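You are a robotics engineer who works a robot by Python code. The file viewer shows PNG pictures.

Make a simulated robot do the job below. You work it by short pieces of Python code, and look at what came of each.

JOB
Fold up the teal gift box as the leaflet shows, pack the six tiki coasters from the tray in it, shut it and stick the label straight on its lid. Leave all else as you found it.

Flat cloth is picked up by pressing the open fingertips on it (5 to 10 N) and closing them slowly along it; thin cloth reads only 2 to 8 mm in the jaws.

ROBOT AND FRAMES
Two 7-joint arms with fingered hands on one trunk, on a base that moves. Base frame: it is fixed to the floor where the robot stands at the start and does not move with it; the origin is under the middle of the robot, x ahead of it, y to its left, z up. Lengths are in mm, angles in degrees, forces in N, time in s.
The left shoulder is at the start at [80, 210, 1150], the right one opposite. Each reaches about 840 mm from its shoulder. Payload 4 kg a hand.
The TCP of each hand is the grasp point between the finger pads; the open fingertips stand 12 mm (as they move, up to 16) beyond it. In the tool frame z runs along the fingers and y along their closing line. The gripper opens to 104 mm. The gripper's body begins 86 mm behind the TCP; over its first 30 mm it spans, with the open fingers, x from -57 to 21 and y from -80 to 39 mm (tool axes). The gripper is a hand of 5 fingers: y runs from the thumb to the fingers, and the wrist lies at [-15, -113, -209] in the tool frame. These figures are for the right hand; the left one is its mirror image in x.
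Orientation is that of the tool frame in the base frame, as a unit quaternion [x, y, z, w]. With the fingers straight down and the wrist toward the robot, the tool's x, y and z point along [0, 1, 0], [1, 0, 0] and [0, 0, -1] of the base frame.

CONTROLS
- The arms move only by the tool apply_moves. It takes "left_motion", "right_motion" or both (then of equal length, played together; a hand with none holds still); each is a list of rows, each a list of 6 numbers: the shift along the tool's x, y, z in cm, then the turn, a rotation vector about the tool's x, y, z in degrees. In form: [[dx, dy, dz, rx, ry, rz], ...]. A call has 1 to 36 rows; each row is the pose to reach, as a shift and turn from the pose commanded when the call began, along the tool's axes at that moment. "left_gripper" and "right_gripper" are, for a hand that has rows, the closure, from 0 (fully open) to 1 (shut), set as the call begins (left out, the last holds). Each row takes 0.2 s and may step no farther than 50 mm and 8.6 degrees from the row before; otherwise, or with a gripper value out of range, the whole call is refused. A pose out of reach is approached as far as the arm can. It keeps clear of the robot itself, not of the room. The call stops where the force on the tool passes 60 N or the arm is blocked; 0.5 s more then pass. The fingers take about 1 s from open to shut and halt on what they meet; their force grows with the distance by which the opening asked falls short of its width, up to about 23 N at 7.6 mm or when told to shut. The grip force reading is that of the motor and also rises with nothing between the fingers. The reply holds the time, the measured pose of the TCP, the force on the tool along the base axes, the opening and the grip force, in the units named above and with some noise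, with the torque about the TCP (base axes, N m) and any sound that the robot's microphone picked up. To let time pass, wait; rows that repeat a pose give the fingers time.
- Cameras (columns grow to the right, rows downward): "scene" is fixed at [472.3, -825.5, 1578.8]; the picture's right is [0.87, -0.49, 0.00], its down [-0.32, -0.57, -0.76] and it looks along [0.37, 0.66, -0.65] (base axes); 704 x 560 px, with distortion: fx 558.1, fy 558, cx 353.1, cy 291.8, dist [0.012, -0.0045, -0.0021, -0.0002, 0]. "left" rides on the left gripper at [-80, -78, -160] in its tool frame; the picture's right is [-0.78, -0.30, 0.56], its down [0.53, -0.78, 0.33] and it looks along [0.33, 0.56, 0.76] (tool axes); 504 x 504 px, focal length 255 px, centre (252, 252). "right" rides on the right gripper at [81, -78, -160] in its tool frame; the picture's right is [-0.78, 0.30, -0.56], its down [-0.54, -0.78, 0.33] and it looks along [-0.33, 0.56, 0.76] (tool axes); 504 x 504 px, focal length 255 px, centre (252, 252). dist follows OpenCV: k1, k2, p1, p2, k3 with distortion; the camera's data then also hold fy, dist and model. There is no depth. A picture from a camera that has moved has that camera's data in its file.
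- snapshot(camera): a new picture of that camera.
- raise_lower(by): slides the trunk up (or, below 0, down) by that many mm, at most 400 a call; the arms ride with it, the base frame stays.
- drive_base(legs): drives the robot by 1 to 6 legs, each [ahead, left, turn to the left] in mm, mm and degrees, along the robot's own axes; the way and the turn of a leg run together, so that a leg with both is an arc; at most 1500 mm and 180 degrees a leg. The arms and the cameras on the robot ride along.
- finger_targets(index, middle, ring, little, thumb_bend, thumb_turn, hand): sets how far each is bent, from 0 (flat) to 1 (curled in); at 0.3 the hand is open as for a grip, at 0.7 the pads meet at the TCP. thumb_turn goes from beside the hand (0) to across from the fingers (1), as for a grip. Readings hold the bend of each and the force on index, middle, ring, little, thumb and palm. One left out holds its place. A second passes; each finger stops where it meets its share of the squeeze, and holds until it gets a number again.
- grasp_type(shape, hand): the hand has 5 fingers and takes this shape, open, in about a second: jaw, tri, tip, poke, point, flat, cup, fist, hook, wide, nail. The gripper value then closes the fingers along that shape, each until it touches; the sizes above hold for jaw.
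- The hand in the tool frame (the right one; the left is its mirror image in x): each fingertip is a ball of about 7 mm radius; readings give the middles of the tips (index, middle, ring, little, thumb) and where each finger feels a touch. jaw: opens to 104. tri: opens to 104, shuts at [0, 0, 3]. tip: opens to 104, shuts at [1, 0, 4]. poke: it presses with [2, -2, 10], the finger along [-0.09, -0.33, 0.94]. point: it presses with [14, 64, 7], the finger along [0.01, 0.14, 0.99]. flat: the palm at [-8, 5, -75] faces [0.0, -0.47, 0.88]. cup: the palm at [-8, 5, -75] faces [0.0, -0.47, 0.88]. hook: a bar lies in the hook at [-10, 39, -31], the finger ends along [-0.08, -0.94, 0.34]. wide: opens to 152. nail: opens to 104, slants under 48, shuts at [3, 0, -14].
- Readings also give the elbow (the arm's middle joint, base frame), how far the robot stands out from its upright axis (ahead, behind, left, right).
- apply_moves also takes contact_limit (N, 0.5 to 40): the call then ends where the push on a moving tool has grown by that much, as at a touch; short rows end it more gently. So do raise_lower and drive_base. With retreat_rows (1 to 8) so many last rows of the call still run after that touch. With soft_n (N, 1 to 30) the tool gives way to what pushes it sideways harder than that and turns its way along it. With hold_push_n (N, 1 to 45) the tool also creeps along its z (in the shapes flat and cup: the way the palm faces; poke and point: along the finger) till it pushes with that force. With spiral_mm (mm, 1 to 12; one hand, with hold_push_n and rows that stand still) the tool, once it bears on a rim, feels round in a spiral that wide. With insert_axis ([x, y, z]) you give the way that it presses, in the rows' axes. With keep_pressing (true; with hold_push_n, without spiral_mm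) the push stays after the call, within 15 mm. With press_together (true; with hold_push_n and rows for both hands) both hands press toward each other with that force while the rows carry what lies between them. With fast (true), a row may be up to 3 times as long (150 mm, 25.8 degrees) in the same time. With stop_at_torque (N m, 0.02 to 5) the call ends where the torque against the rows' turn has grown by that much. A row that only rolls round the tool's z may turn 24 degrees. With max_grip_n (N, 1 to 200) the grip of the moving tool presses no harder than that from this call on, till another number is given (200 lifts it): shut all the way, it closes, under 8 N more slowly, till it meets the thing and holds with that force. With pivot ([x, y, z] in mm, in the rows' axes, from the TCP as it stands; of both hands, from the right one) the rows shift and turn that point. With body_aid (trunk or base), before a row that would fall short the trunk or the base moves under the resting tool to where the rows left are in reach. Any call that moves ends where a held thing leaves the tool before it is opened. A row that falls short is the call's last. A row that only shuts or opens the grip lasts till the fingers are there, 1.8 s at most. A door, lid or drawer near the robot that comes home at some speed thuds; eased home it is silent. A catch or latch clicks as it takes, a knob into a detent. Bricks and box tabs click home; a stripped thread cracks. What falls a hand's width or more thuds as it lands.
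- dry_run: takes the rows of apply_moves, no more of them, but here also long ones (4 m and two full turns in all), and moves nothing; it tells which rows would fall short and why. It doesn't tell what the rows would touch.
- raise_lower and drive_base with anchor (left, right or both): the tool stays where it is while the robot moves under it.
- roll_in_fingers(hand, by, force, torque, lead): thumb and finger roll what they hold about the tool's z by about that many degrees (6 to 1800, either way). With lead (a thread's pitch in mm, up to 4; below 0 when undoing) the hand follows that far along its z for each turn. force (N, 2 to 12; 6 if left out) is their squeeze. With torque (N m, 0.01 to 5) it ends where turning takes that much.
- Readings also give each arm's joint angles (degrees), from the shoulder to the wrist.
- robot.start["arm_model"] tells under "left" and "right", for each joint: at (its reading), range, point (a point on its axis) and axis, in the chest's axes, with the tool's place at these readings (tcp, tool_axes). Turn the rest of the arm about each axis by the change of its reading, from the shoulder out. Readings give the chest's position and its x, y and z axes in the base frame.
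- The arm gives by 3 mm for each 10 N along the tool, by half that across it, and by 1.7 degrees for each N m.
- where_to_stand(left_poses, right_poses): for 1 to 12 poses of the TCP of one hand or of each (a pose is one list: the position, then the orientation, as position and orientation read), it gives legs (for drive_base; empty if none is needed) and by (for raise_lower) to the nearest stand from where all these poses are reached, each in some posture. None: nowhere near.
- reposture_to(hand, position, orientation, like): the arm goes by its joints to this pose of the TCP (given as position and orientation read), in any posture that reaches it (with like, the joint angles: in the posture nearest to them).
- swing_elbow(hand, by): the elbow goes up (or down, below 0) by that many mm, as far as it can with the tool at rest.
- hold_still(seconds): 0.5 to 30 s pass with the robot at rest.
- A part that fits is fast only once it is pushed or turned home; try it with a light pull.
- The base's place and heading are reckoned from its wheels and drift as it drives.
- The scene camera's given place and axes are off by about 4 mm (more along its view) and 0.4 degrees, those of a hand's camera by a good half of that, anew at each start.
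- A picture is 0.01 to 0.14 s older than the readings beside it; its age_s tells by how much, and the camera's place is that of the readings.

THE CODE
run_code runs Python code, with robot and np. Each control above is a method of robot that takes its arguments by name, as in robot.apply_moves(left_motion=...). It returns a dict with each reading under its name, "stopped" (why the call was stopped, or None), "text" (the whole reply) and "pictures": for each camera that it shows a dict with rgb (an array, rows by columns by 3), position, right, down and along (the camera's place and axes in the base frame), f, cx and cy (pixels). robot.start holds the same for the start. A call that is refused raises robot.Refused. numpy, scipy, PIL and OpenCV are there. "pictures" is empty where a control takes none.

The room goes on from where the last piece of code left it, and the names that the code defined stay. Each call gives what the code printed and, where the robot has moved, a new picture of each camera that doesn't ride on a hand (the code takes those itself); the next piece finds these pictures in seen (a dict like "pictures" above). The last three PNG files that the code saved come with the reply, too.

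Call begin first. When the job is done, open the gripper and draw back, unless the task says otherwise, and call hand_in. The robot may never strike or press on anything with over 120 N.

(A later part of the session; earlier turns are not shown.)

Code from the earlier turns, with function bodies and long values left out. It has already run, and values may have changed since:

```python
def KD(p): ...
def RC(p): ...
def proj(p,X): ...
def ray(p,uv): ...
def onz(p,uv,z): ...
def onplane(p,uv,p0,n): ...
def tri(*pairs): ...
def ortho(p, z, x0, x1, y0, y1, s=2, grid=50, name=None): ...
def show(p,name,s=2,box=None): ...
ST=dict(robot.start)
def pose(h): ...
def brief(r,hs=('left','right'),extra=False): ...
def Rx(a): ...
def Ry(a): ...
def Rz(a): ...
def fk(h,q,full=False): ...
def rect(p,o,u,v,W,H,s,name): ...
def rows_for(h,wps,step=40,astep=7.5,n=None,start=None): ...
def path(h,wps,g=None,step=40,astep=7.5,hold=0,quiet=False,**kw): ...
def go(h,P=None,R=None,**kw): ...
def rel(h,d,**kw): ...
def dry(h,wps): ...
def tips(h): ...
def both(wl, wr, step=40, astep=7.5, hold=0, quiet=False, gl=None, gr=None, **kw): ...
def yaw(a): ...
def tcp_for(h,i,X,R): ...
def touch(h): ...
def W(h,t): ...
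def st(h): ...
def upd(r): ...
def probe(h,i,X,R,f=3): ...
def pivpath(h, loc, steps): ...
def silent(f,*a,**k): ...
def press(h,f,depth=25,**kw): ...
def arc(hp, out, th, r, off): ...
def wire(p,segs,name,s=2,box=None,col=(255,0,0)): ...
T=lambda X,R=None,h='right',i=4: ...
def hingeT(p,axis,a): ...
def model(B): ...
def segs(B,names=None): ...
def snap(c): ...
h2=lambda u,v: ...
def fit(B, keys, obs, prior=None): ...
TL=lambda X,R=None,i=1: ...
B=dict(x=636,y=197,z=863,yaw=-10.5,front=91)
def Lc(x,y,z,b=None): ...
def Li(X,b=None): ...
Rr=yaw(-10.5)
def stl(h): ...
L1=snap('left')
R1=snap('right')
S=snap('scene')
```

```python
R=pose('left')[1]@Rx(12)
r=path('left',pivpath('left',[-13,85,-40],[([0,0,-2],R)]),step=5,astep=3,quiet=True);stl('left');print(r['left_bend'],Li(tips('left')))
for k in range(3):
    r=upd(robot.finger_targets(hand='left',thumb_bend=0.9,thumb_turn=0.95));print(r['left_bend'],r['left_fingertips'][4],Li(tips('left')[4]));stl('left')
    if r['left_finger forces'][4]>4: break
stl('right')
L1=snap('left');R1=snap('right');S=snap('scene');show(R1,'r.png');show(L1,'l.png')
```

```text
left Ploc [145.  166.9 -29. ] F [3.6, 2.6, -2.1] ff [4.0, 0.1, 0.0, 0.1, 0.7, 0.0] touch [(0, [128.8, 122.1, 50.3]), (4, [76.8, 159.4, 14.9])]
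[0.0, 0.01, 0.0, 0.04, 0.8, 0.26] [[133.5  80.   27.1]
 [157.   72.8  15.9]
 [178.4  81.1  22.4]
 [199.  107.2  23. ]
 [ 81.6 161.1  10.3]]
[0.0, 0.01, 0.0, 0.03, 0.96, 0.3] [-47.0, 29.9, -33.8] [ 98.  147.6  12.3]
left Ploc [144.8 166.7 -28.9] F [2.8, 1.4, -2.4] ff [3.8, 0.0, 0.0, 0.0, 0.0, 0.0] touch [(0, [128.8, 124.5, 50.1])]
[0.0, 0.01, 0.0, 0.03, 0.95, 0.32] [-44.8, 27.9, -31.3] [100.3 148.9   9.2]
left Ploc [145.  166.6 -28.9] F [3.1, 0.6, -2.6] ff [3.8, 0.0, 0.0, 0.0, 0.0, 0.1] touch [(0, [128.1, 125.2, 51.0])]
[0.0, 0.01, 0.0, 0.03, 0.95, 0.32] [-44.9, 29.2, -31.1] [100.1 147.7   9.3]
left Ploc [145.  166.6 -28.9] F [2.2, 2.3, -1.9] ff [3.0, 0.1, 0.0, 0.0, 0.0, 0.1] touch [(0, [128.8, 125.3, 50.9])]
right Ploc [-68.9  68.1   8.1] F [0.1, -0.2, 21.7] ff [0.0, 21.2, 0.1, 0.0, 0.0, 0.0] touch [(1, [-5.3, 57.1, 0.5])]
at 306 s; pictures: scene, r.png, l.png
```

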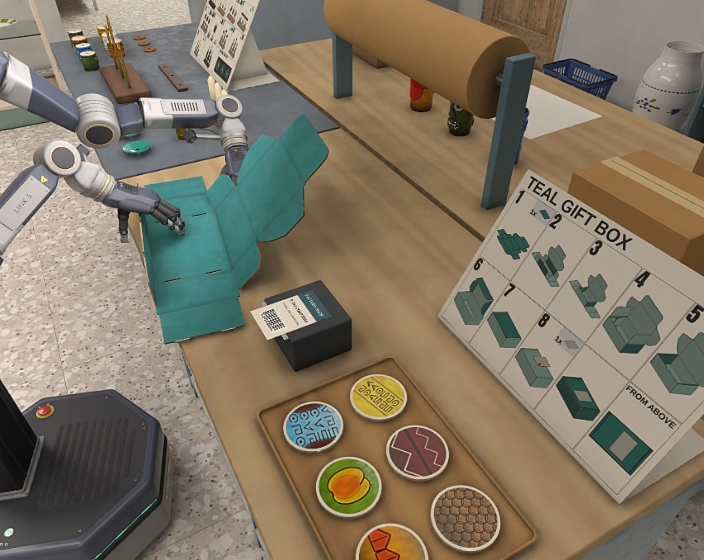

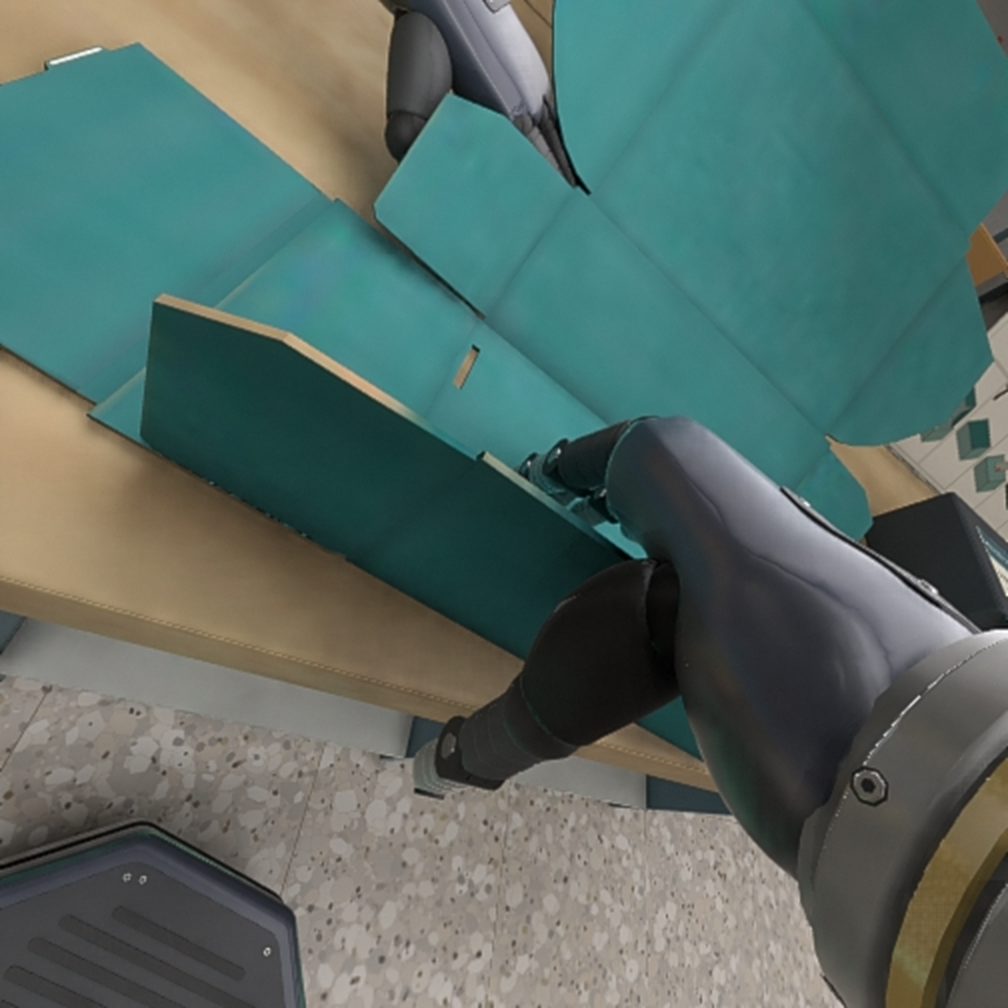

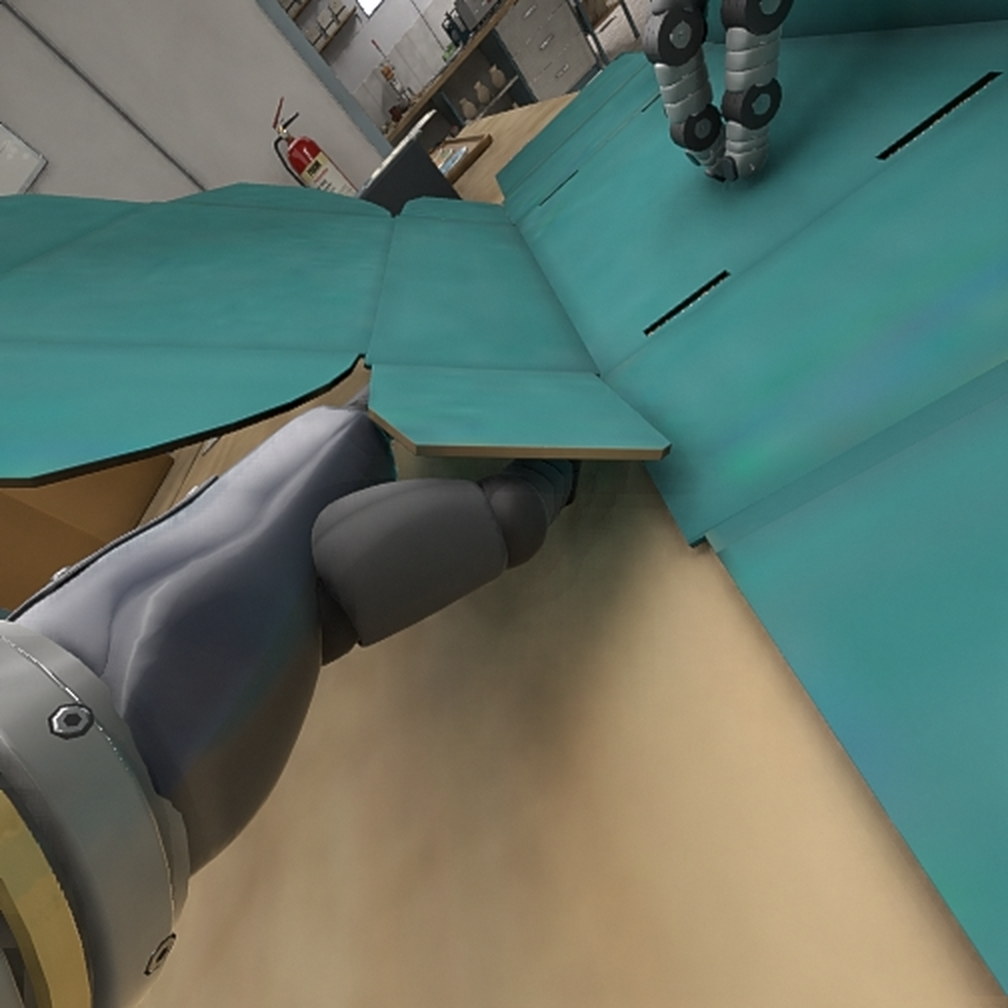

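```python
Rl=yaw(-100)@Rx(-24)
r=path('left',[TL(Lc(130,76,56),i=0)],step=5,astep=2,quiet=True,contact_limit=10);stl('left');print(r['left_bend'],Li(tips('left')))
for k in range(2):
    r=upd(robot.finger_targets(hand='left',thumb_turn=0.95));print(r['left_bend'],r['left_fingertips'][4],Li(tips('left')[4]));stl('left')
    if r['left_finger forces'][4]>4: break
print(r['text'])
L1=snap('left');R1=snap('right');S=snap('scene');show(R1,'r.png');show(L1,'l.png')
```

```text
left Ploc [140.8 156.  -10.9] F [3.1, -0.8, -4.5] ff [2.5, 0.1, 0.0, 0.1, 1.4, 0.0] touch [(0, [122.4, 130.3, 73.6]), (4, [89.4, 141.4, 32.3])]
[0.0, 0.01, 0.0, 0.03, 0.86, 0.33] [[129.9  76.   56.9]
 [152.9  68.8  46.4]
 [174.2  77.2  50.7]
 [196.7 103.7  49.3]
 [ 95.6 146.   28.8]]
[0.0, 0.01, 0.0, 0.03, 0.93, 0.28] [-39.7, 31.2, -39.8] [101.4 143.4  38.5]
left Ploc [141.  156.3 -10.5] F [2.3, -0.2, -2.5] ff [1.6, 0.1, 0.0, 0.1, 1.6, 0.0] touch [(0, [121.8, 127.6, 73.4]), (4, [95.7, 140.6, 41.6])]
[0.0, 0.01, 0.0, 0.03, 0.88, 0.31] [-48.0, 26.0, -34.1] [ 94.7 146.6  32. ]
left Ploc [142.4 157.2  -9.8] F [3.6, 0.5, -1.5] ff [1.7, 0.0, 0.0, 0.0, 2.3, 0.0] touch [(0, [124.7, 133.6, 74.2]), (4, [87.9, 138.7, 31.5])]
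time_s: 309.6
left_position: [804.7, 325.6, 853.2]
left_orientation: [0.975, -0.082, -0.018, 0.208]
left_ft_force: [3.6, 0.5, -1.5]
left_mean force: [4.17, 0.01, -1.82]
left_ft_torque: [0.04, 0.13, 0.1]
left_gripper_width: 67.7
left_grasp_force: 2.4
left_shape: fingers
left_bend: [0.0, 0.01, 0.0, 0.03, 0.88, 0.31]
left_finger forces: [1.7, 0.0, 0.0, 0.0, 2.3, 0.0]
left_fingertips: [[-12.7, 99.9, -30.0], [11.1, 103.1, -16.7], [32.6, 97.4, -23.8], [55.4, 72.9, -33.1], [-48.0, 26.0, -34.1]]
left_touch: [[-18.1, 55.6, -67.1], -, -, -, [-54.9, 32.9, -30.5]]
left_joint angles: [30.9, 51.0, -23.3, 30.7, 78.1, -93.0, -103.6]
left_elbow: [547.1, 513.6, 1036.4]
right_position: [579.9, 276.9, 869.8]
right_orientation: [0.767, 0.641, 0.023, 0.02]
right_ft_force: [2.1, 0.4, 21.4]
right_mean force: [1.53, 0.6, 21.66]
right_still pressing with: 22
right_ft_torque: [-0.47, -1.31, 0.04]
right_gripper_width: 98.1
right_grasp_force: 0.0
right_shape: jaw
right_bend: [0.3, 0.3, 0.3, 0.31, 0.34, 0.97]
right_finger forces: [0.0, 21.7, 0.0, 0.0, 0.0, 0.0]
right_fingertips: [[5.7, 59.6, 2.5], [-10.7, 58.6, 3.6], [-27.7, 58.8, 0.2], [-42.4, 56.4, -17.9], [0.2, -58.7, 1.1]]
right_touch: [-, [-11.3, 61.8, 11.7], -, -, -]
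right_joint angles: [-82.0, 17.4, 27.6, 95.9, -35.1, -80.2, 40.6]
right_elbow: [219.1, 136.3, 947.8]
trunk travel left (down, up): [-613.0, 227.0]
robot x, y, heading: [187.9, 291.7, -19.3]
stands out: [640.0, 270.0, 479.0, 282.0]
chest position: [191.9, 292.5, 1237.2]
chest axes: [[0.9437, -0.3307, -0.0014], [0.3307, 0.9437, -0.0012], [0.0018, 0.0007, 1.0]]
at 310 s; pictures: scene, r.png, l.png
```

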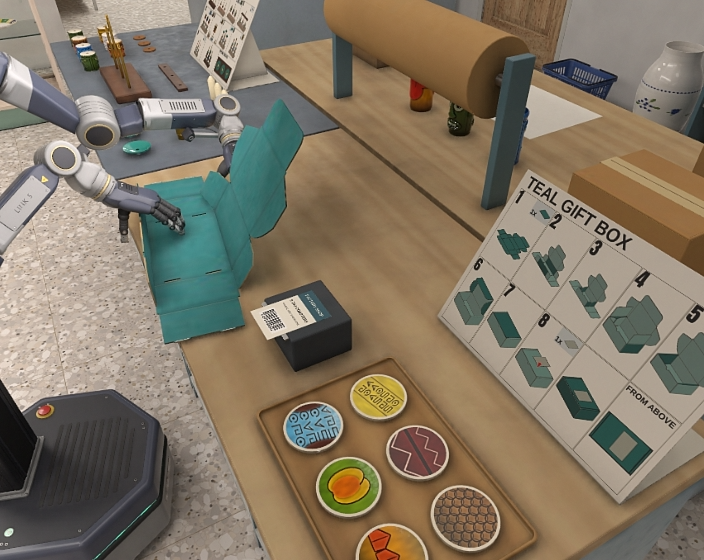

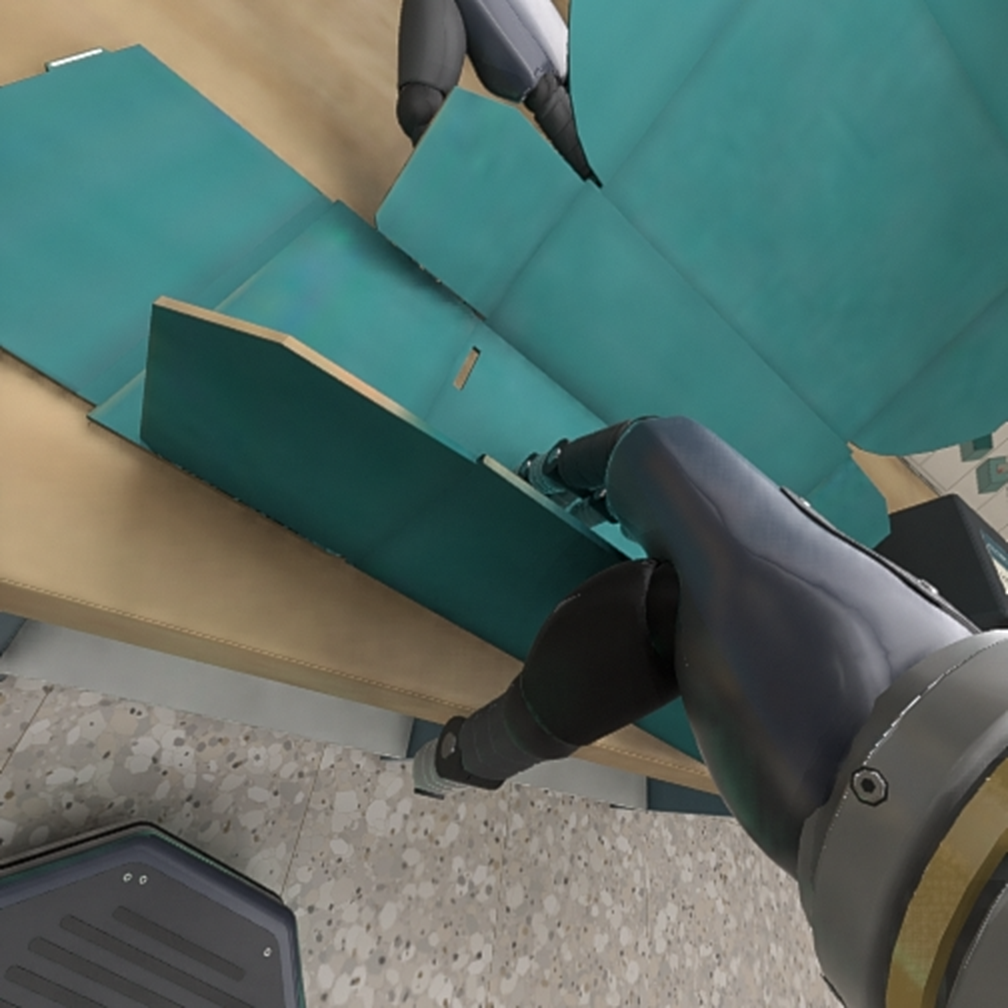

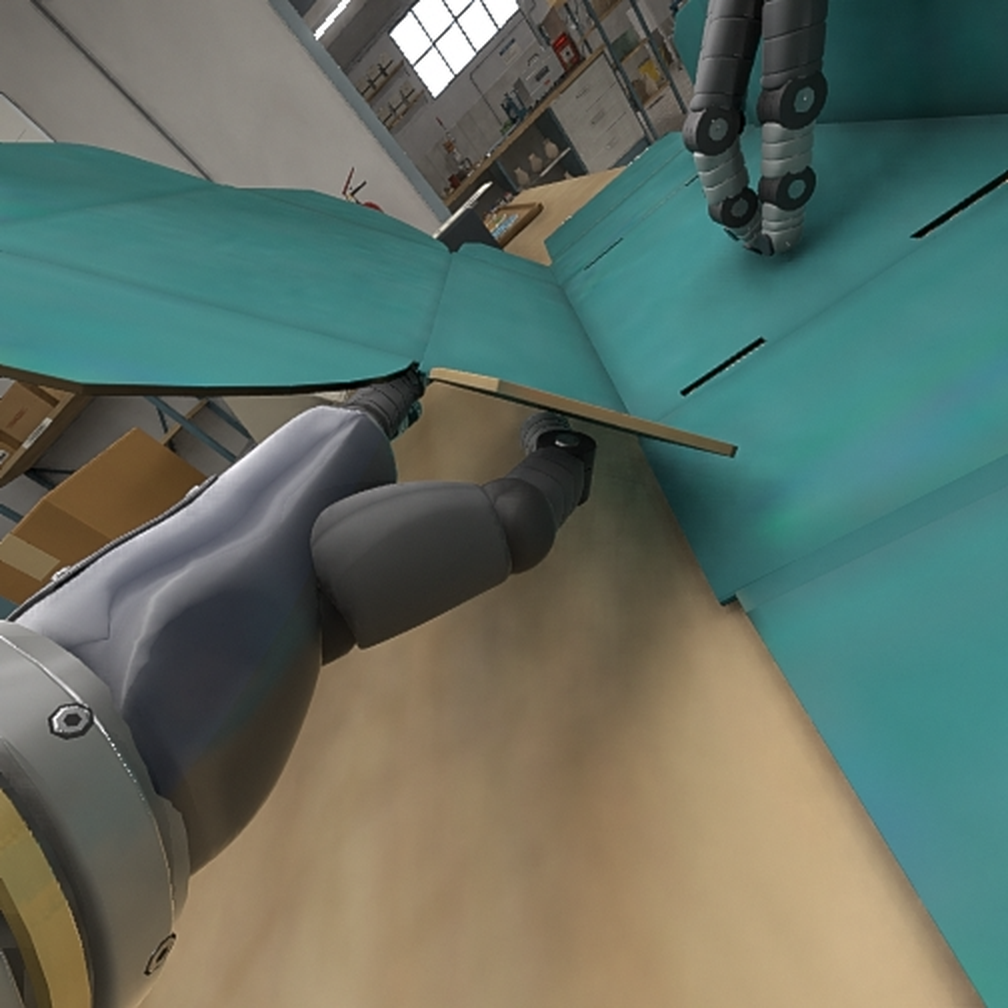

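```python
Rl=yaw(-98)@Rx(-25)
r=path('left',[TL(Lc(156,76,44),i=0)],step=6,astep=2,quiet=True);stl('left')
r=upd(robot.grasp_type(shape='flat',hand='left'));print(r['left_bend'],r['left_fingertips']);stl('left');print(Li(tips('left')))
r=upd(robot.hold_still(seconds=1));print(r['left_bend'],r['left_fingertips']);stl('left');print(Li(tips('left')))
L1=snap('left');R1=snap('right');S=snap('scene');show(R1,'r.png');show(L1,'l.png');show(S,'s.png',3.5,(80,80,400,360))
```

```text
t=311.2 stop=stopped in row 5 (left hand): the held thing left the tool; the commanded pose is now the measured one
 left p=[822.1, 318.4, 838.5] F=[0.5, -1.1, 0.0] w=63.3 ff=[1.0, 0.0, 0.0, 0.0, 0.0, 0.1]
  # left_touch: [[-15.7, 45.5, -75.5], -, -, -, -]
  # right_still pressing with: 22
  # right_touch: [-, [-11.0, 61.7, 11.0], -, -, -]
  # left joints allow a turn about the tool's z of: [0.0, -220.0]
  # stopped in row 5 (left hand): the held thing left the tool; the commanded pose is now the measured one
left Ploc [160.9 153.3 -24.5] F [0.5, -1.1, 0.0] ff [1.0, 0.0, 0.0, 0.0, 0.0, 0.1] touch [(0, [145.5, 143.4, 63.2])]
[0.0, 0.01, 0.0, 0.02, 0.32, 0.02] [[-11.9, 96.1, -24.0], [11.1, 103.1, -16.7], [32.6, 97.4, -23.8], [54.5, 72.7, -33.4], [-43.4, 56.2, -45.5]]
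left Ploc [160.4 156.3 -26.2] F [1.6, 4.5, -5.6] ff [0.0, 0.0, 0.1, 0.0, 7.7, 0.0] touch [(4, [109.1, 120.6, 42.7])]
[[150.3  79.1  36.1]
 [173.5  70.3  32.6]
 [194.8  79.   36.7]
 [216.  106.   35. ]
 [117.6 123.5  38.6]]
[0.0, 0.01, 0.0, 0.02, 0.7, 0.01] [[-11.9, 96.1, -24.0], [11.1, 103.1, -16.7], [32.6, 97.4, -23.8], [54.5, 72.7, -33.4], [-39.5, 56.6, -46.7]]
left Ploc [160.  156.7 -25.1] F [0.4, 6.0, -4.2] ff [0.0, 0.0, 0.0, 0.0, 8.4, 0.0] touch [(4, [113.9, 118.8, 44.9])]
[[149.7  79.6  37.4]
 [172.9  70.7  33.8]
 [194.2  79.4  38. ]
 [215.5 106.4  36.3]
 [121.  124.3  41. ]]
at 313 s; pictures: scene, r.png, l.png, s.png
```

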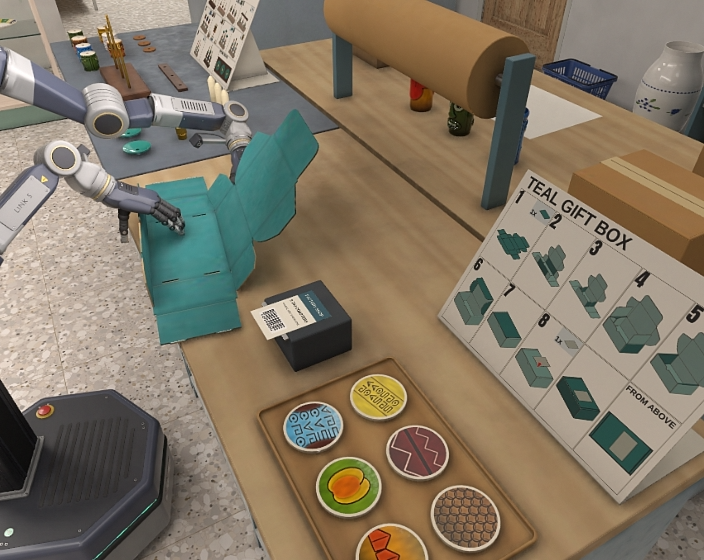

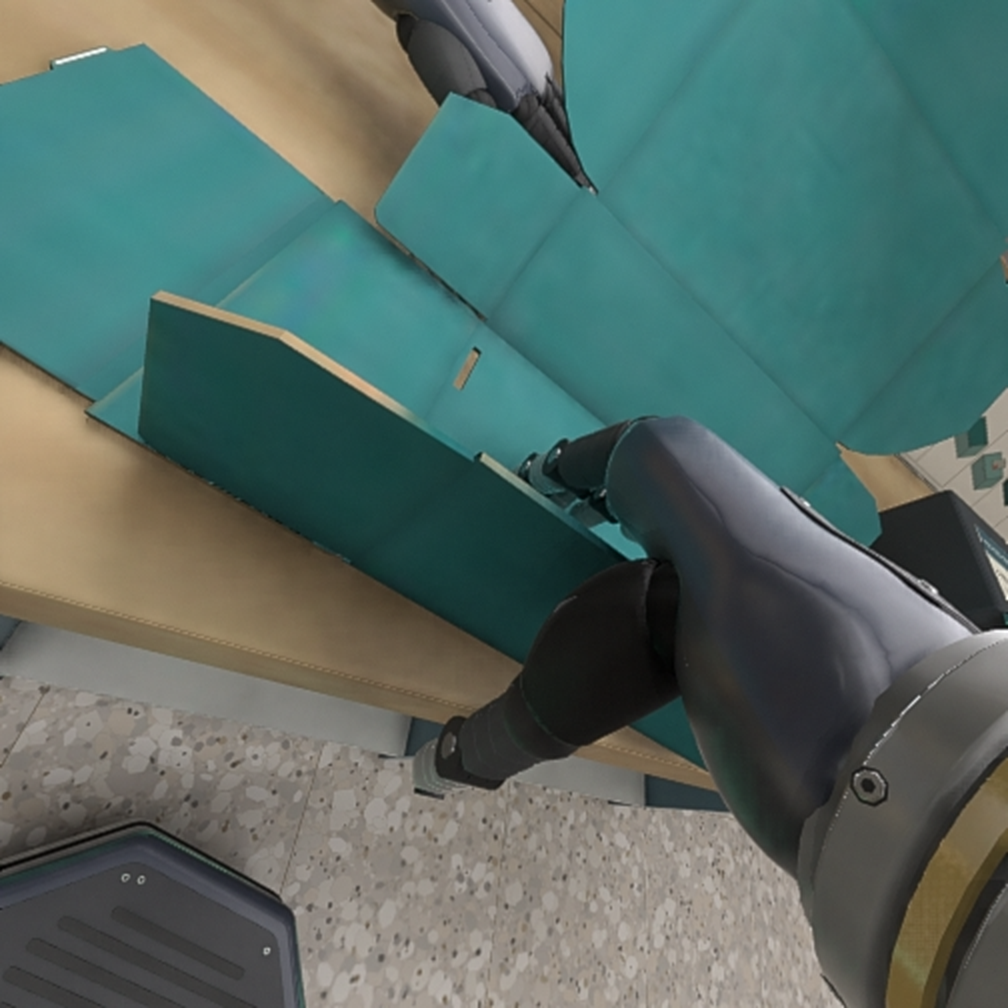

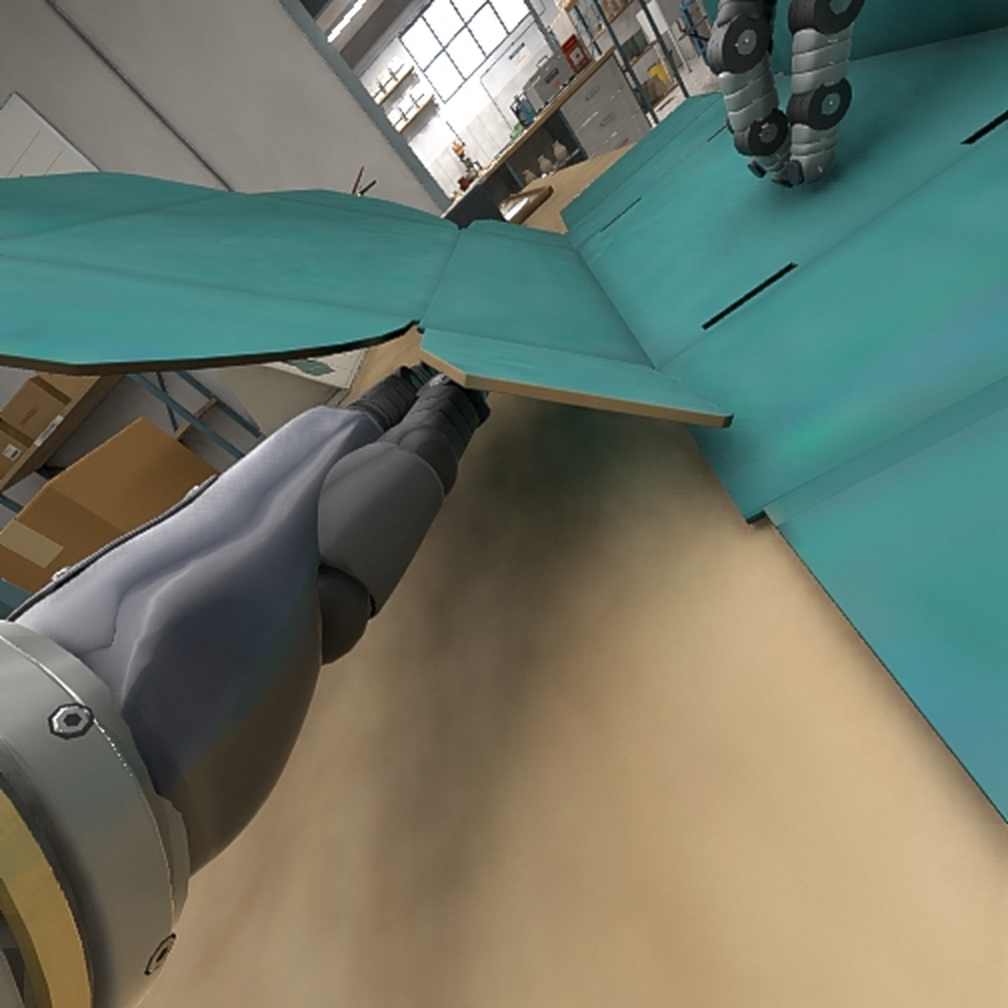

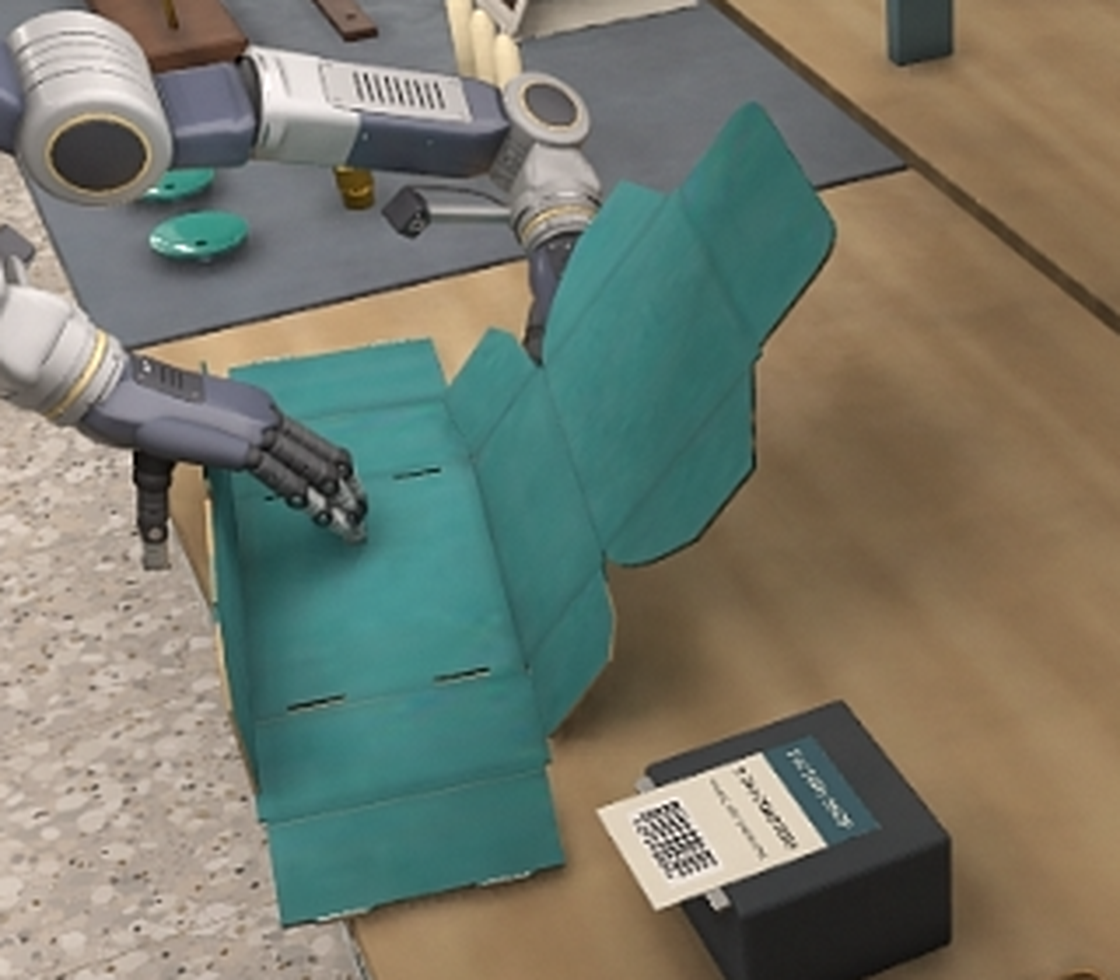

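```python
Rl=yaw(-98)@Rx(-26)
r=path('left',[TL(Lc(130,130,32),i=4)],step=6,astep=2,quiet=True);stl('left')
r=upd(robot.raise_lower(by=-70,anchor='both'));brief(r,extra=True)
r=path('left',[TL(Lc(142,128,26),i=4),TL(Lc(142,96,26),i=4)],step=8,astep=2,quiet=True,contact_limit=8);stl('left');print(Li(tips('left')));stl('right')
L1=snap('left');R1=snap('right');S=snap('scene');wire(R1,segs(dict(B,back=38)),'r.png');wire(L1,segs(dict(B,back=38)),'l.png')
```

```text
left Ploc [167.6 159.9 -32.9] F [1.0, 0.6, -1.0] ff [0.0, 0.0, 0.1, 0.1, 1.0, 0.0] touch [(4, [124.7, 121.5, 39.4])]
t=318.4 stop=None
 left p=[830.7, 325.0, 828.9] F=[1.4, 0.0, -1.3] w=0.1 ff=[0.0, 0.0, 0.0, 0.0, 1.9, 0.1]
    j=[29.9, 56.5, -21.4, 28.0, 79.5, -93.8, -99.9] el=[569.5, 516.3, 991.1] tips=[[-11.9, 96.1, -24.0], [11.1, 103.1, -16.7], [32.6, 97.4, -23.8], [54.2, 70.4, -31.3], [-42.5, 56.2, -47.2]]
 right p=[578.8, 275.2, 869.7] F=[1.5, -0.7, 21.1] w=97.7 ff=[0.0, 20.6, 0.0, 0.0, 0.1, 0.0]
    j=[-80.5, 24.9, 26.5, 101.8, -37.5, -90.5, 32.6] el=[240.5, 167.4, 888.1] tips=[[5.7, 59.6, 2.5], [-10.9, 60.0, 2.5], [-27.7, 58.8, 0.2], [-42.4, 56.4, -17.9], [0.2, -58.7, 1.1]]
  # left_touch: [-, -, -, -, [-49.9, 61.6, -48.1]]
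  # right_still pressing with: 22
  # right_touch: [-, [-11.2, 62.5, 11.3], -, -, -]
left Ploc [181.8 126.3 -41.1] F [-0.4, -0.7, -0.2] ff [0.1, 0.0, 0.1, 0.0, 0.0, 0.3] touch []
[[172.6  50.5  23. ]
 [196.3  41.1  19. ]
 [217.1  50.8  23.4]
 [238.6  77.7  21.1]
 [141.4  95.   25.8]]
right Ploc [-70.1  66.2   6.7] F [0.3, 0.0, 22.1] ff [0.0, 22.3, 0.0, 0.1, 0.0, 0.0] touch [(1, [-7.3, 54.9, -0.1])]
at 321 s; pictures: scene, r.png, l.png
```

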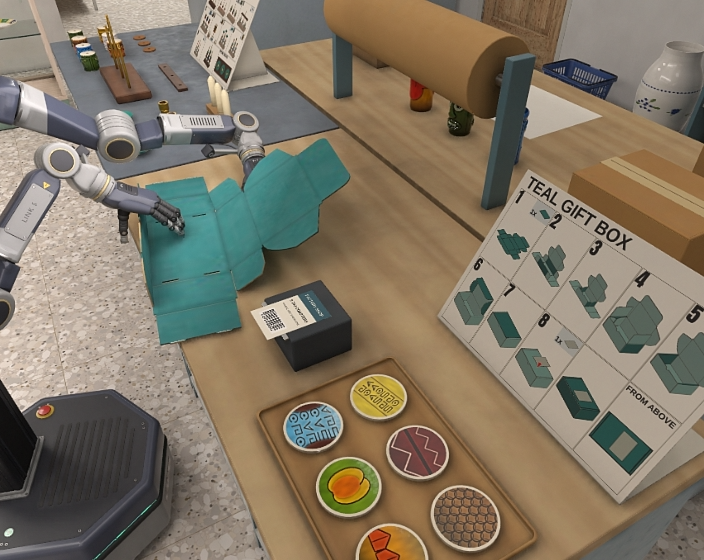

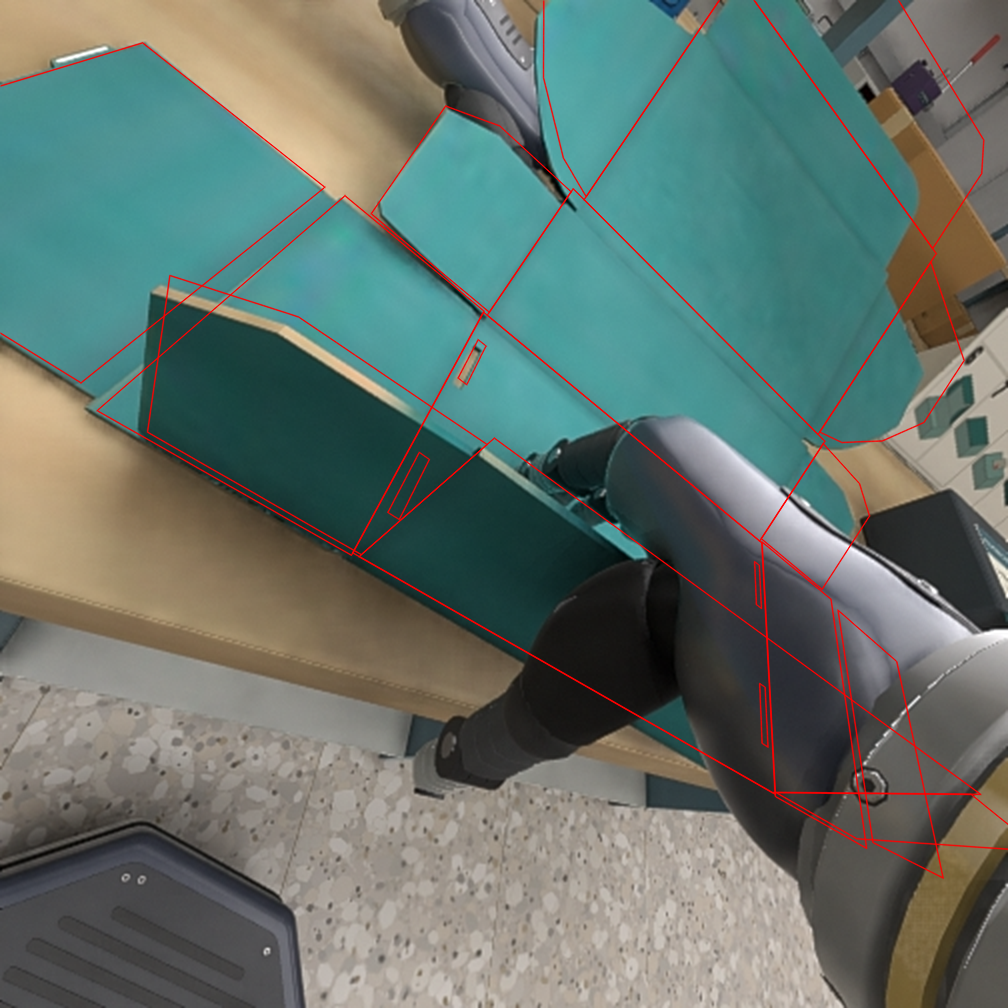

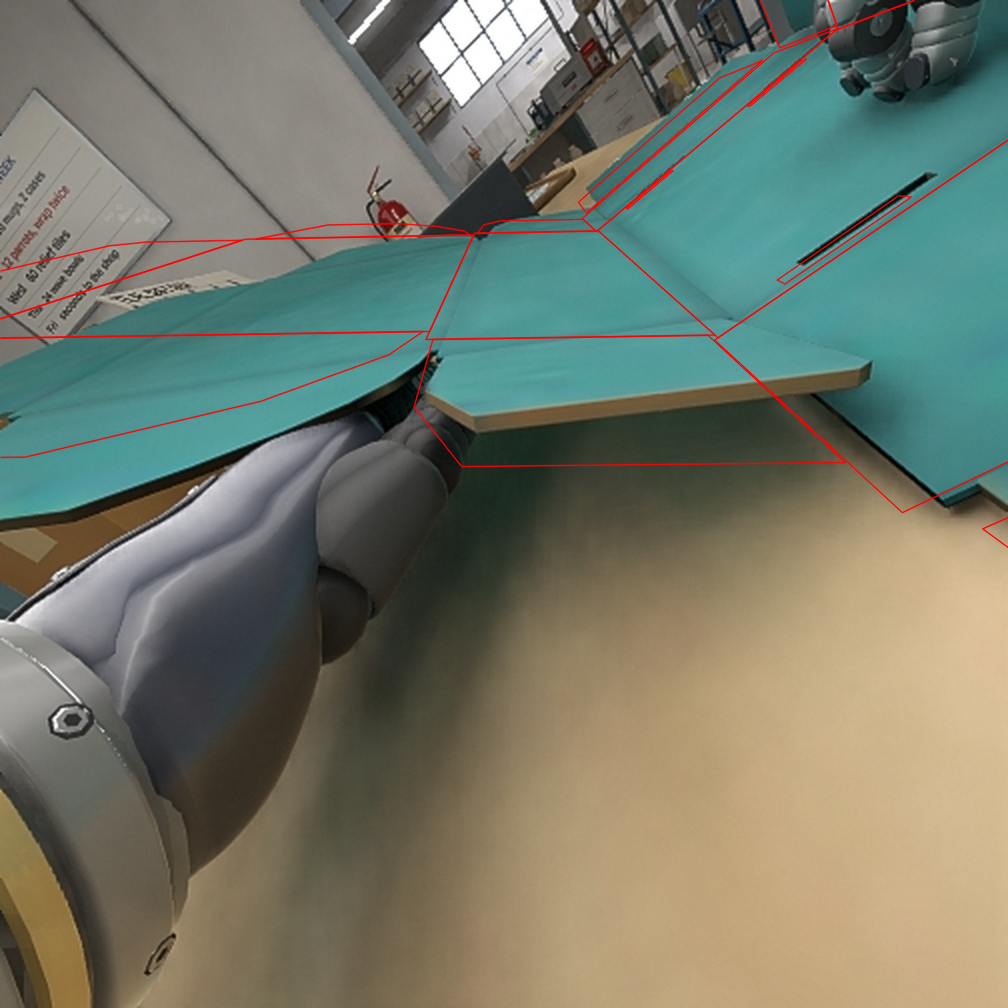

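```python
B.update(x=633,y=198)
def bw(a,y=70,r=68): return Lc(*arc([78,y,0],[1,0,0],a,r,9))
r=path('left',[TL(bw(27,78),i=4)],step=8,quiet=True)
for a0,a1,yw in((27,55,-101),(55,75,-104),(75,95,-105)):
    Rl=yaw(yw)@Rx(-26)
    r=path('left',[TL(bw(a),i=4) for a in np.linspace(a0,a1,6)[1:]],hold=2,quiet=True);stl('left');stl('right')
L1=snap('left');R1=snap('right');S=snap('scene');wire(R1,segs(dict(B,back=95)),'r.png');wire(L1,segs(dict(B,back=95)),'l.png')
```

```text
left Ploc [168.1 102.1 -17.5] F [2.2, -0.2, -3.2] ff [0.0, 0.0, 0.1, 0.0, 2.7, 0.0] touch [(4, [121.6, 65.0, 53.3])]
right Ploc [-67.1  66.2   7.1] F [0.9, 0.2, 21.0] ff [0.0, 21.1, 0.1, 0.0, 0.0, 0.0] touch [(1, [-4.3, 55.8, -0.4])]
left Ploc [144.9  98.4  -1.5] F [2.2, -2.2, -1.9] ff [0.1, 0.0, 0.0, 0.1, 3.5, 0.0] touch [(4, [95.1, 65.3, 69.3])]
right Ploc [-67.1  65.9   7.1] F [0.0, -1.2, 22.0] ff [0.0, 21.8, 0.0, 0.0, 0.1, 0.0] touch [(1, [-4.0, 55.1, -0.6])]
left Ploc [123.   98.1   2. ] F [1.7, -0.7, -0.3] ff [0.0, 0.0, 0.0, 0.0, 2.1, 0.0] touch [(4, [73.1, 66.4, 73.8])]
right Ploc [-67.3  66.2   7.1] F [0.5, -0.5, 21.5] ff [0.1, 21.6, 0.0, 0.0, 0.0, 0.0] touch [(1, [-4.2, 55.3, -0.5])]
at 328 s; pictures: scene, r.png, l.png
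```

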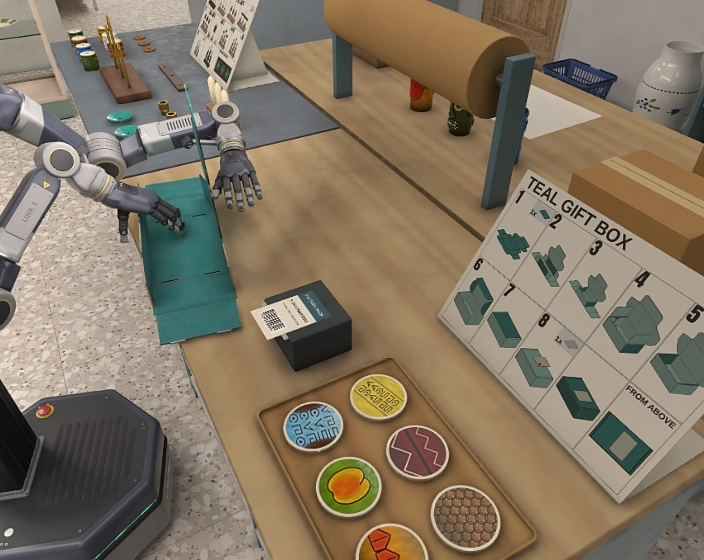

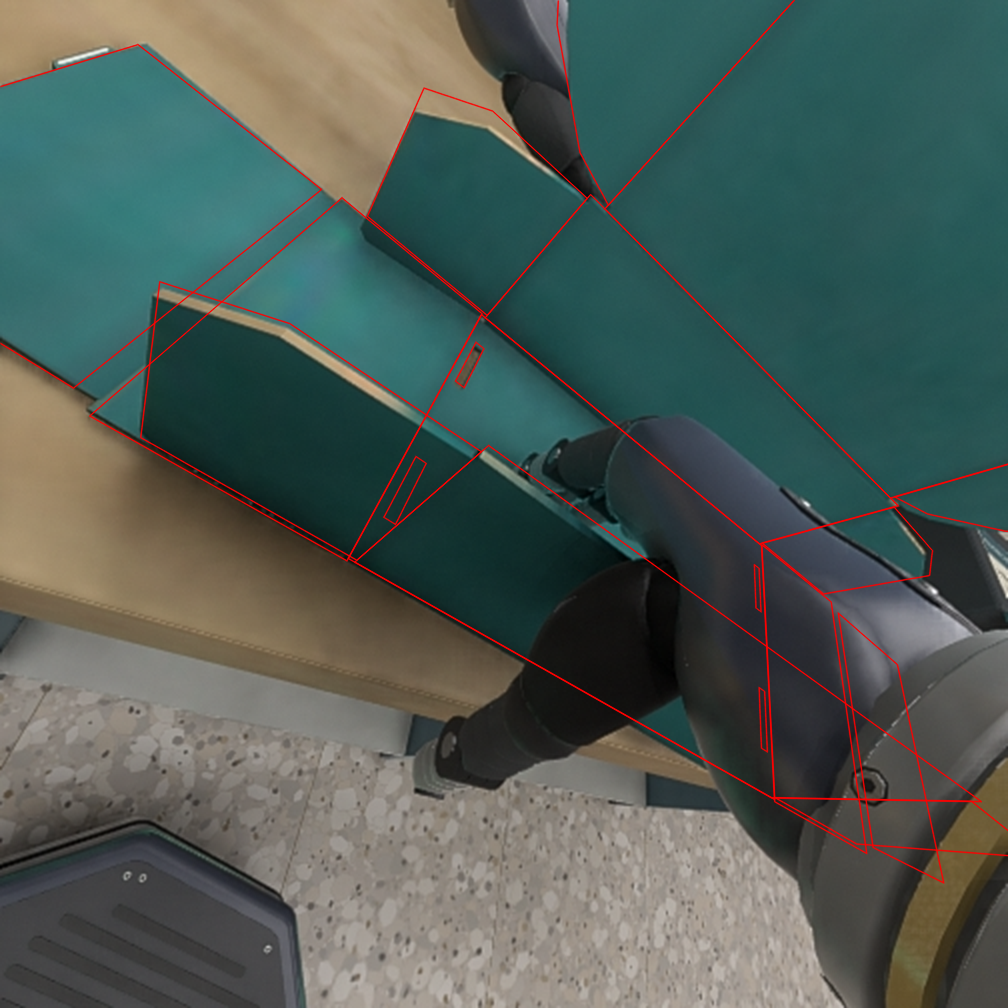

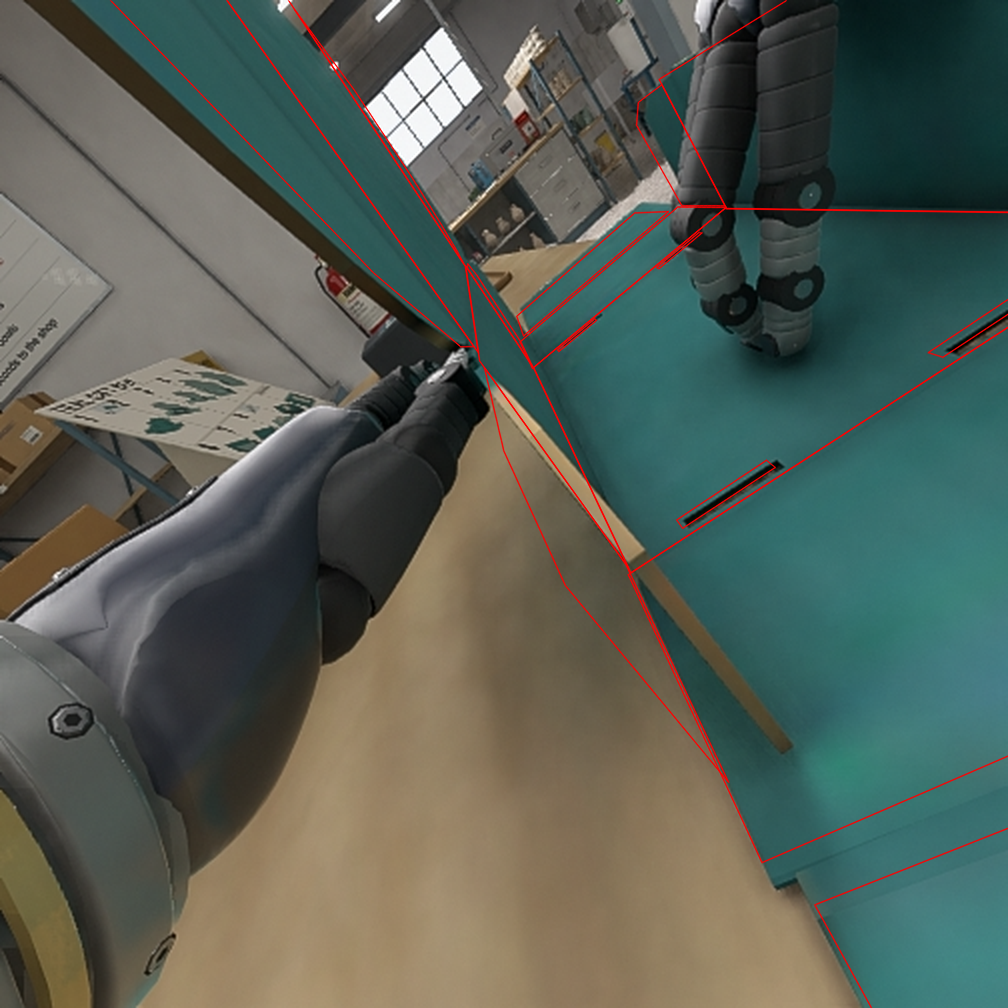

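```python
for a0,a1 in((95,112),(112,126)):
    r=path('left',[TL(bw(a,r=66),i=4) for a in np.linspace(a0,a1,5)[1:]],hold=2,quiet=True);stl('left');stl('right')
La=snap('left');wire(La,segs(dict(B,back=126)),'l0.png');show(snap('scene'),'s.png',3.5,(60,80,380,360))
r=path('left',[TL(bw(a,r=66),i=4) for a in np.linspace(126,70,10)[1:]],hold=3,quiet=True);stl('left');stl('right')
L1=snap('left');R1=snap('right');S=snap('scene');wire(L1,segs(dict(B,back=88)),'l.png')
```

```text
left Ploc [104.4  96.7  -5. ] F [5.9, -1.6, 3.0] ff [0.0, 0.1, 0.0, 0.0, 6.2, 0.0] touch [(4, [65.7, 67.9, 60.9])]
right Ploc [-67.1  66.2   7.4] F [0.1, -0.9, 22.2] ff [0.0, 22.1, 0.0, 0.0, 0.0, 0.0] touch [(1, [-4.4, 55.4, -1.7])]
left Ploc [76.2 98.5 -9.7] F [3.0, 0.6, 0.9] ff [0.1, 0.0, 0.0, 0.0, 2.9, 0.0] touch [(4, [29.2, 65.4, 51.8])]
right Ploc [-68.7  66.7   8.7] F [-1.1, -0.7, 20.3] ff [0.0, 20.1, 0.0, 0.0, 0.1, 0.1] touch [(1, [-8.4, 55.4, 0.4])]
left Ploc [150.4  98.6  -7.6] F [-0.4, 0.4, 0.5] ff [0.1, 0.0, 0.0, 0.0, 0.0, 0.0] touch []
right Ploc [-69.1  66.5   7.5] F [-6.9, 1.1, 22.0] ff [0.0, 21.5, 0.0, 0.1, 0.1, 0.0] touch [(1, [-7.7, 55.1, 0.6])]
at 337 s; pictures: scene, l0.png, s.png, l.png
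```

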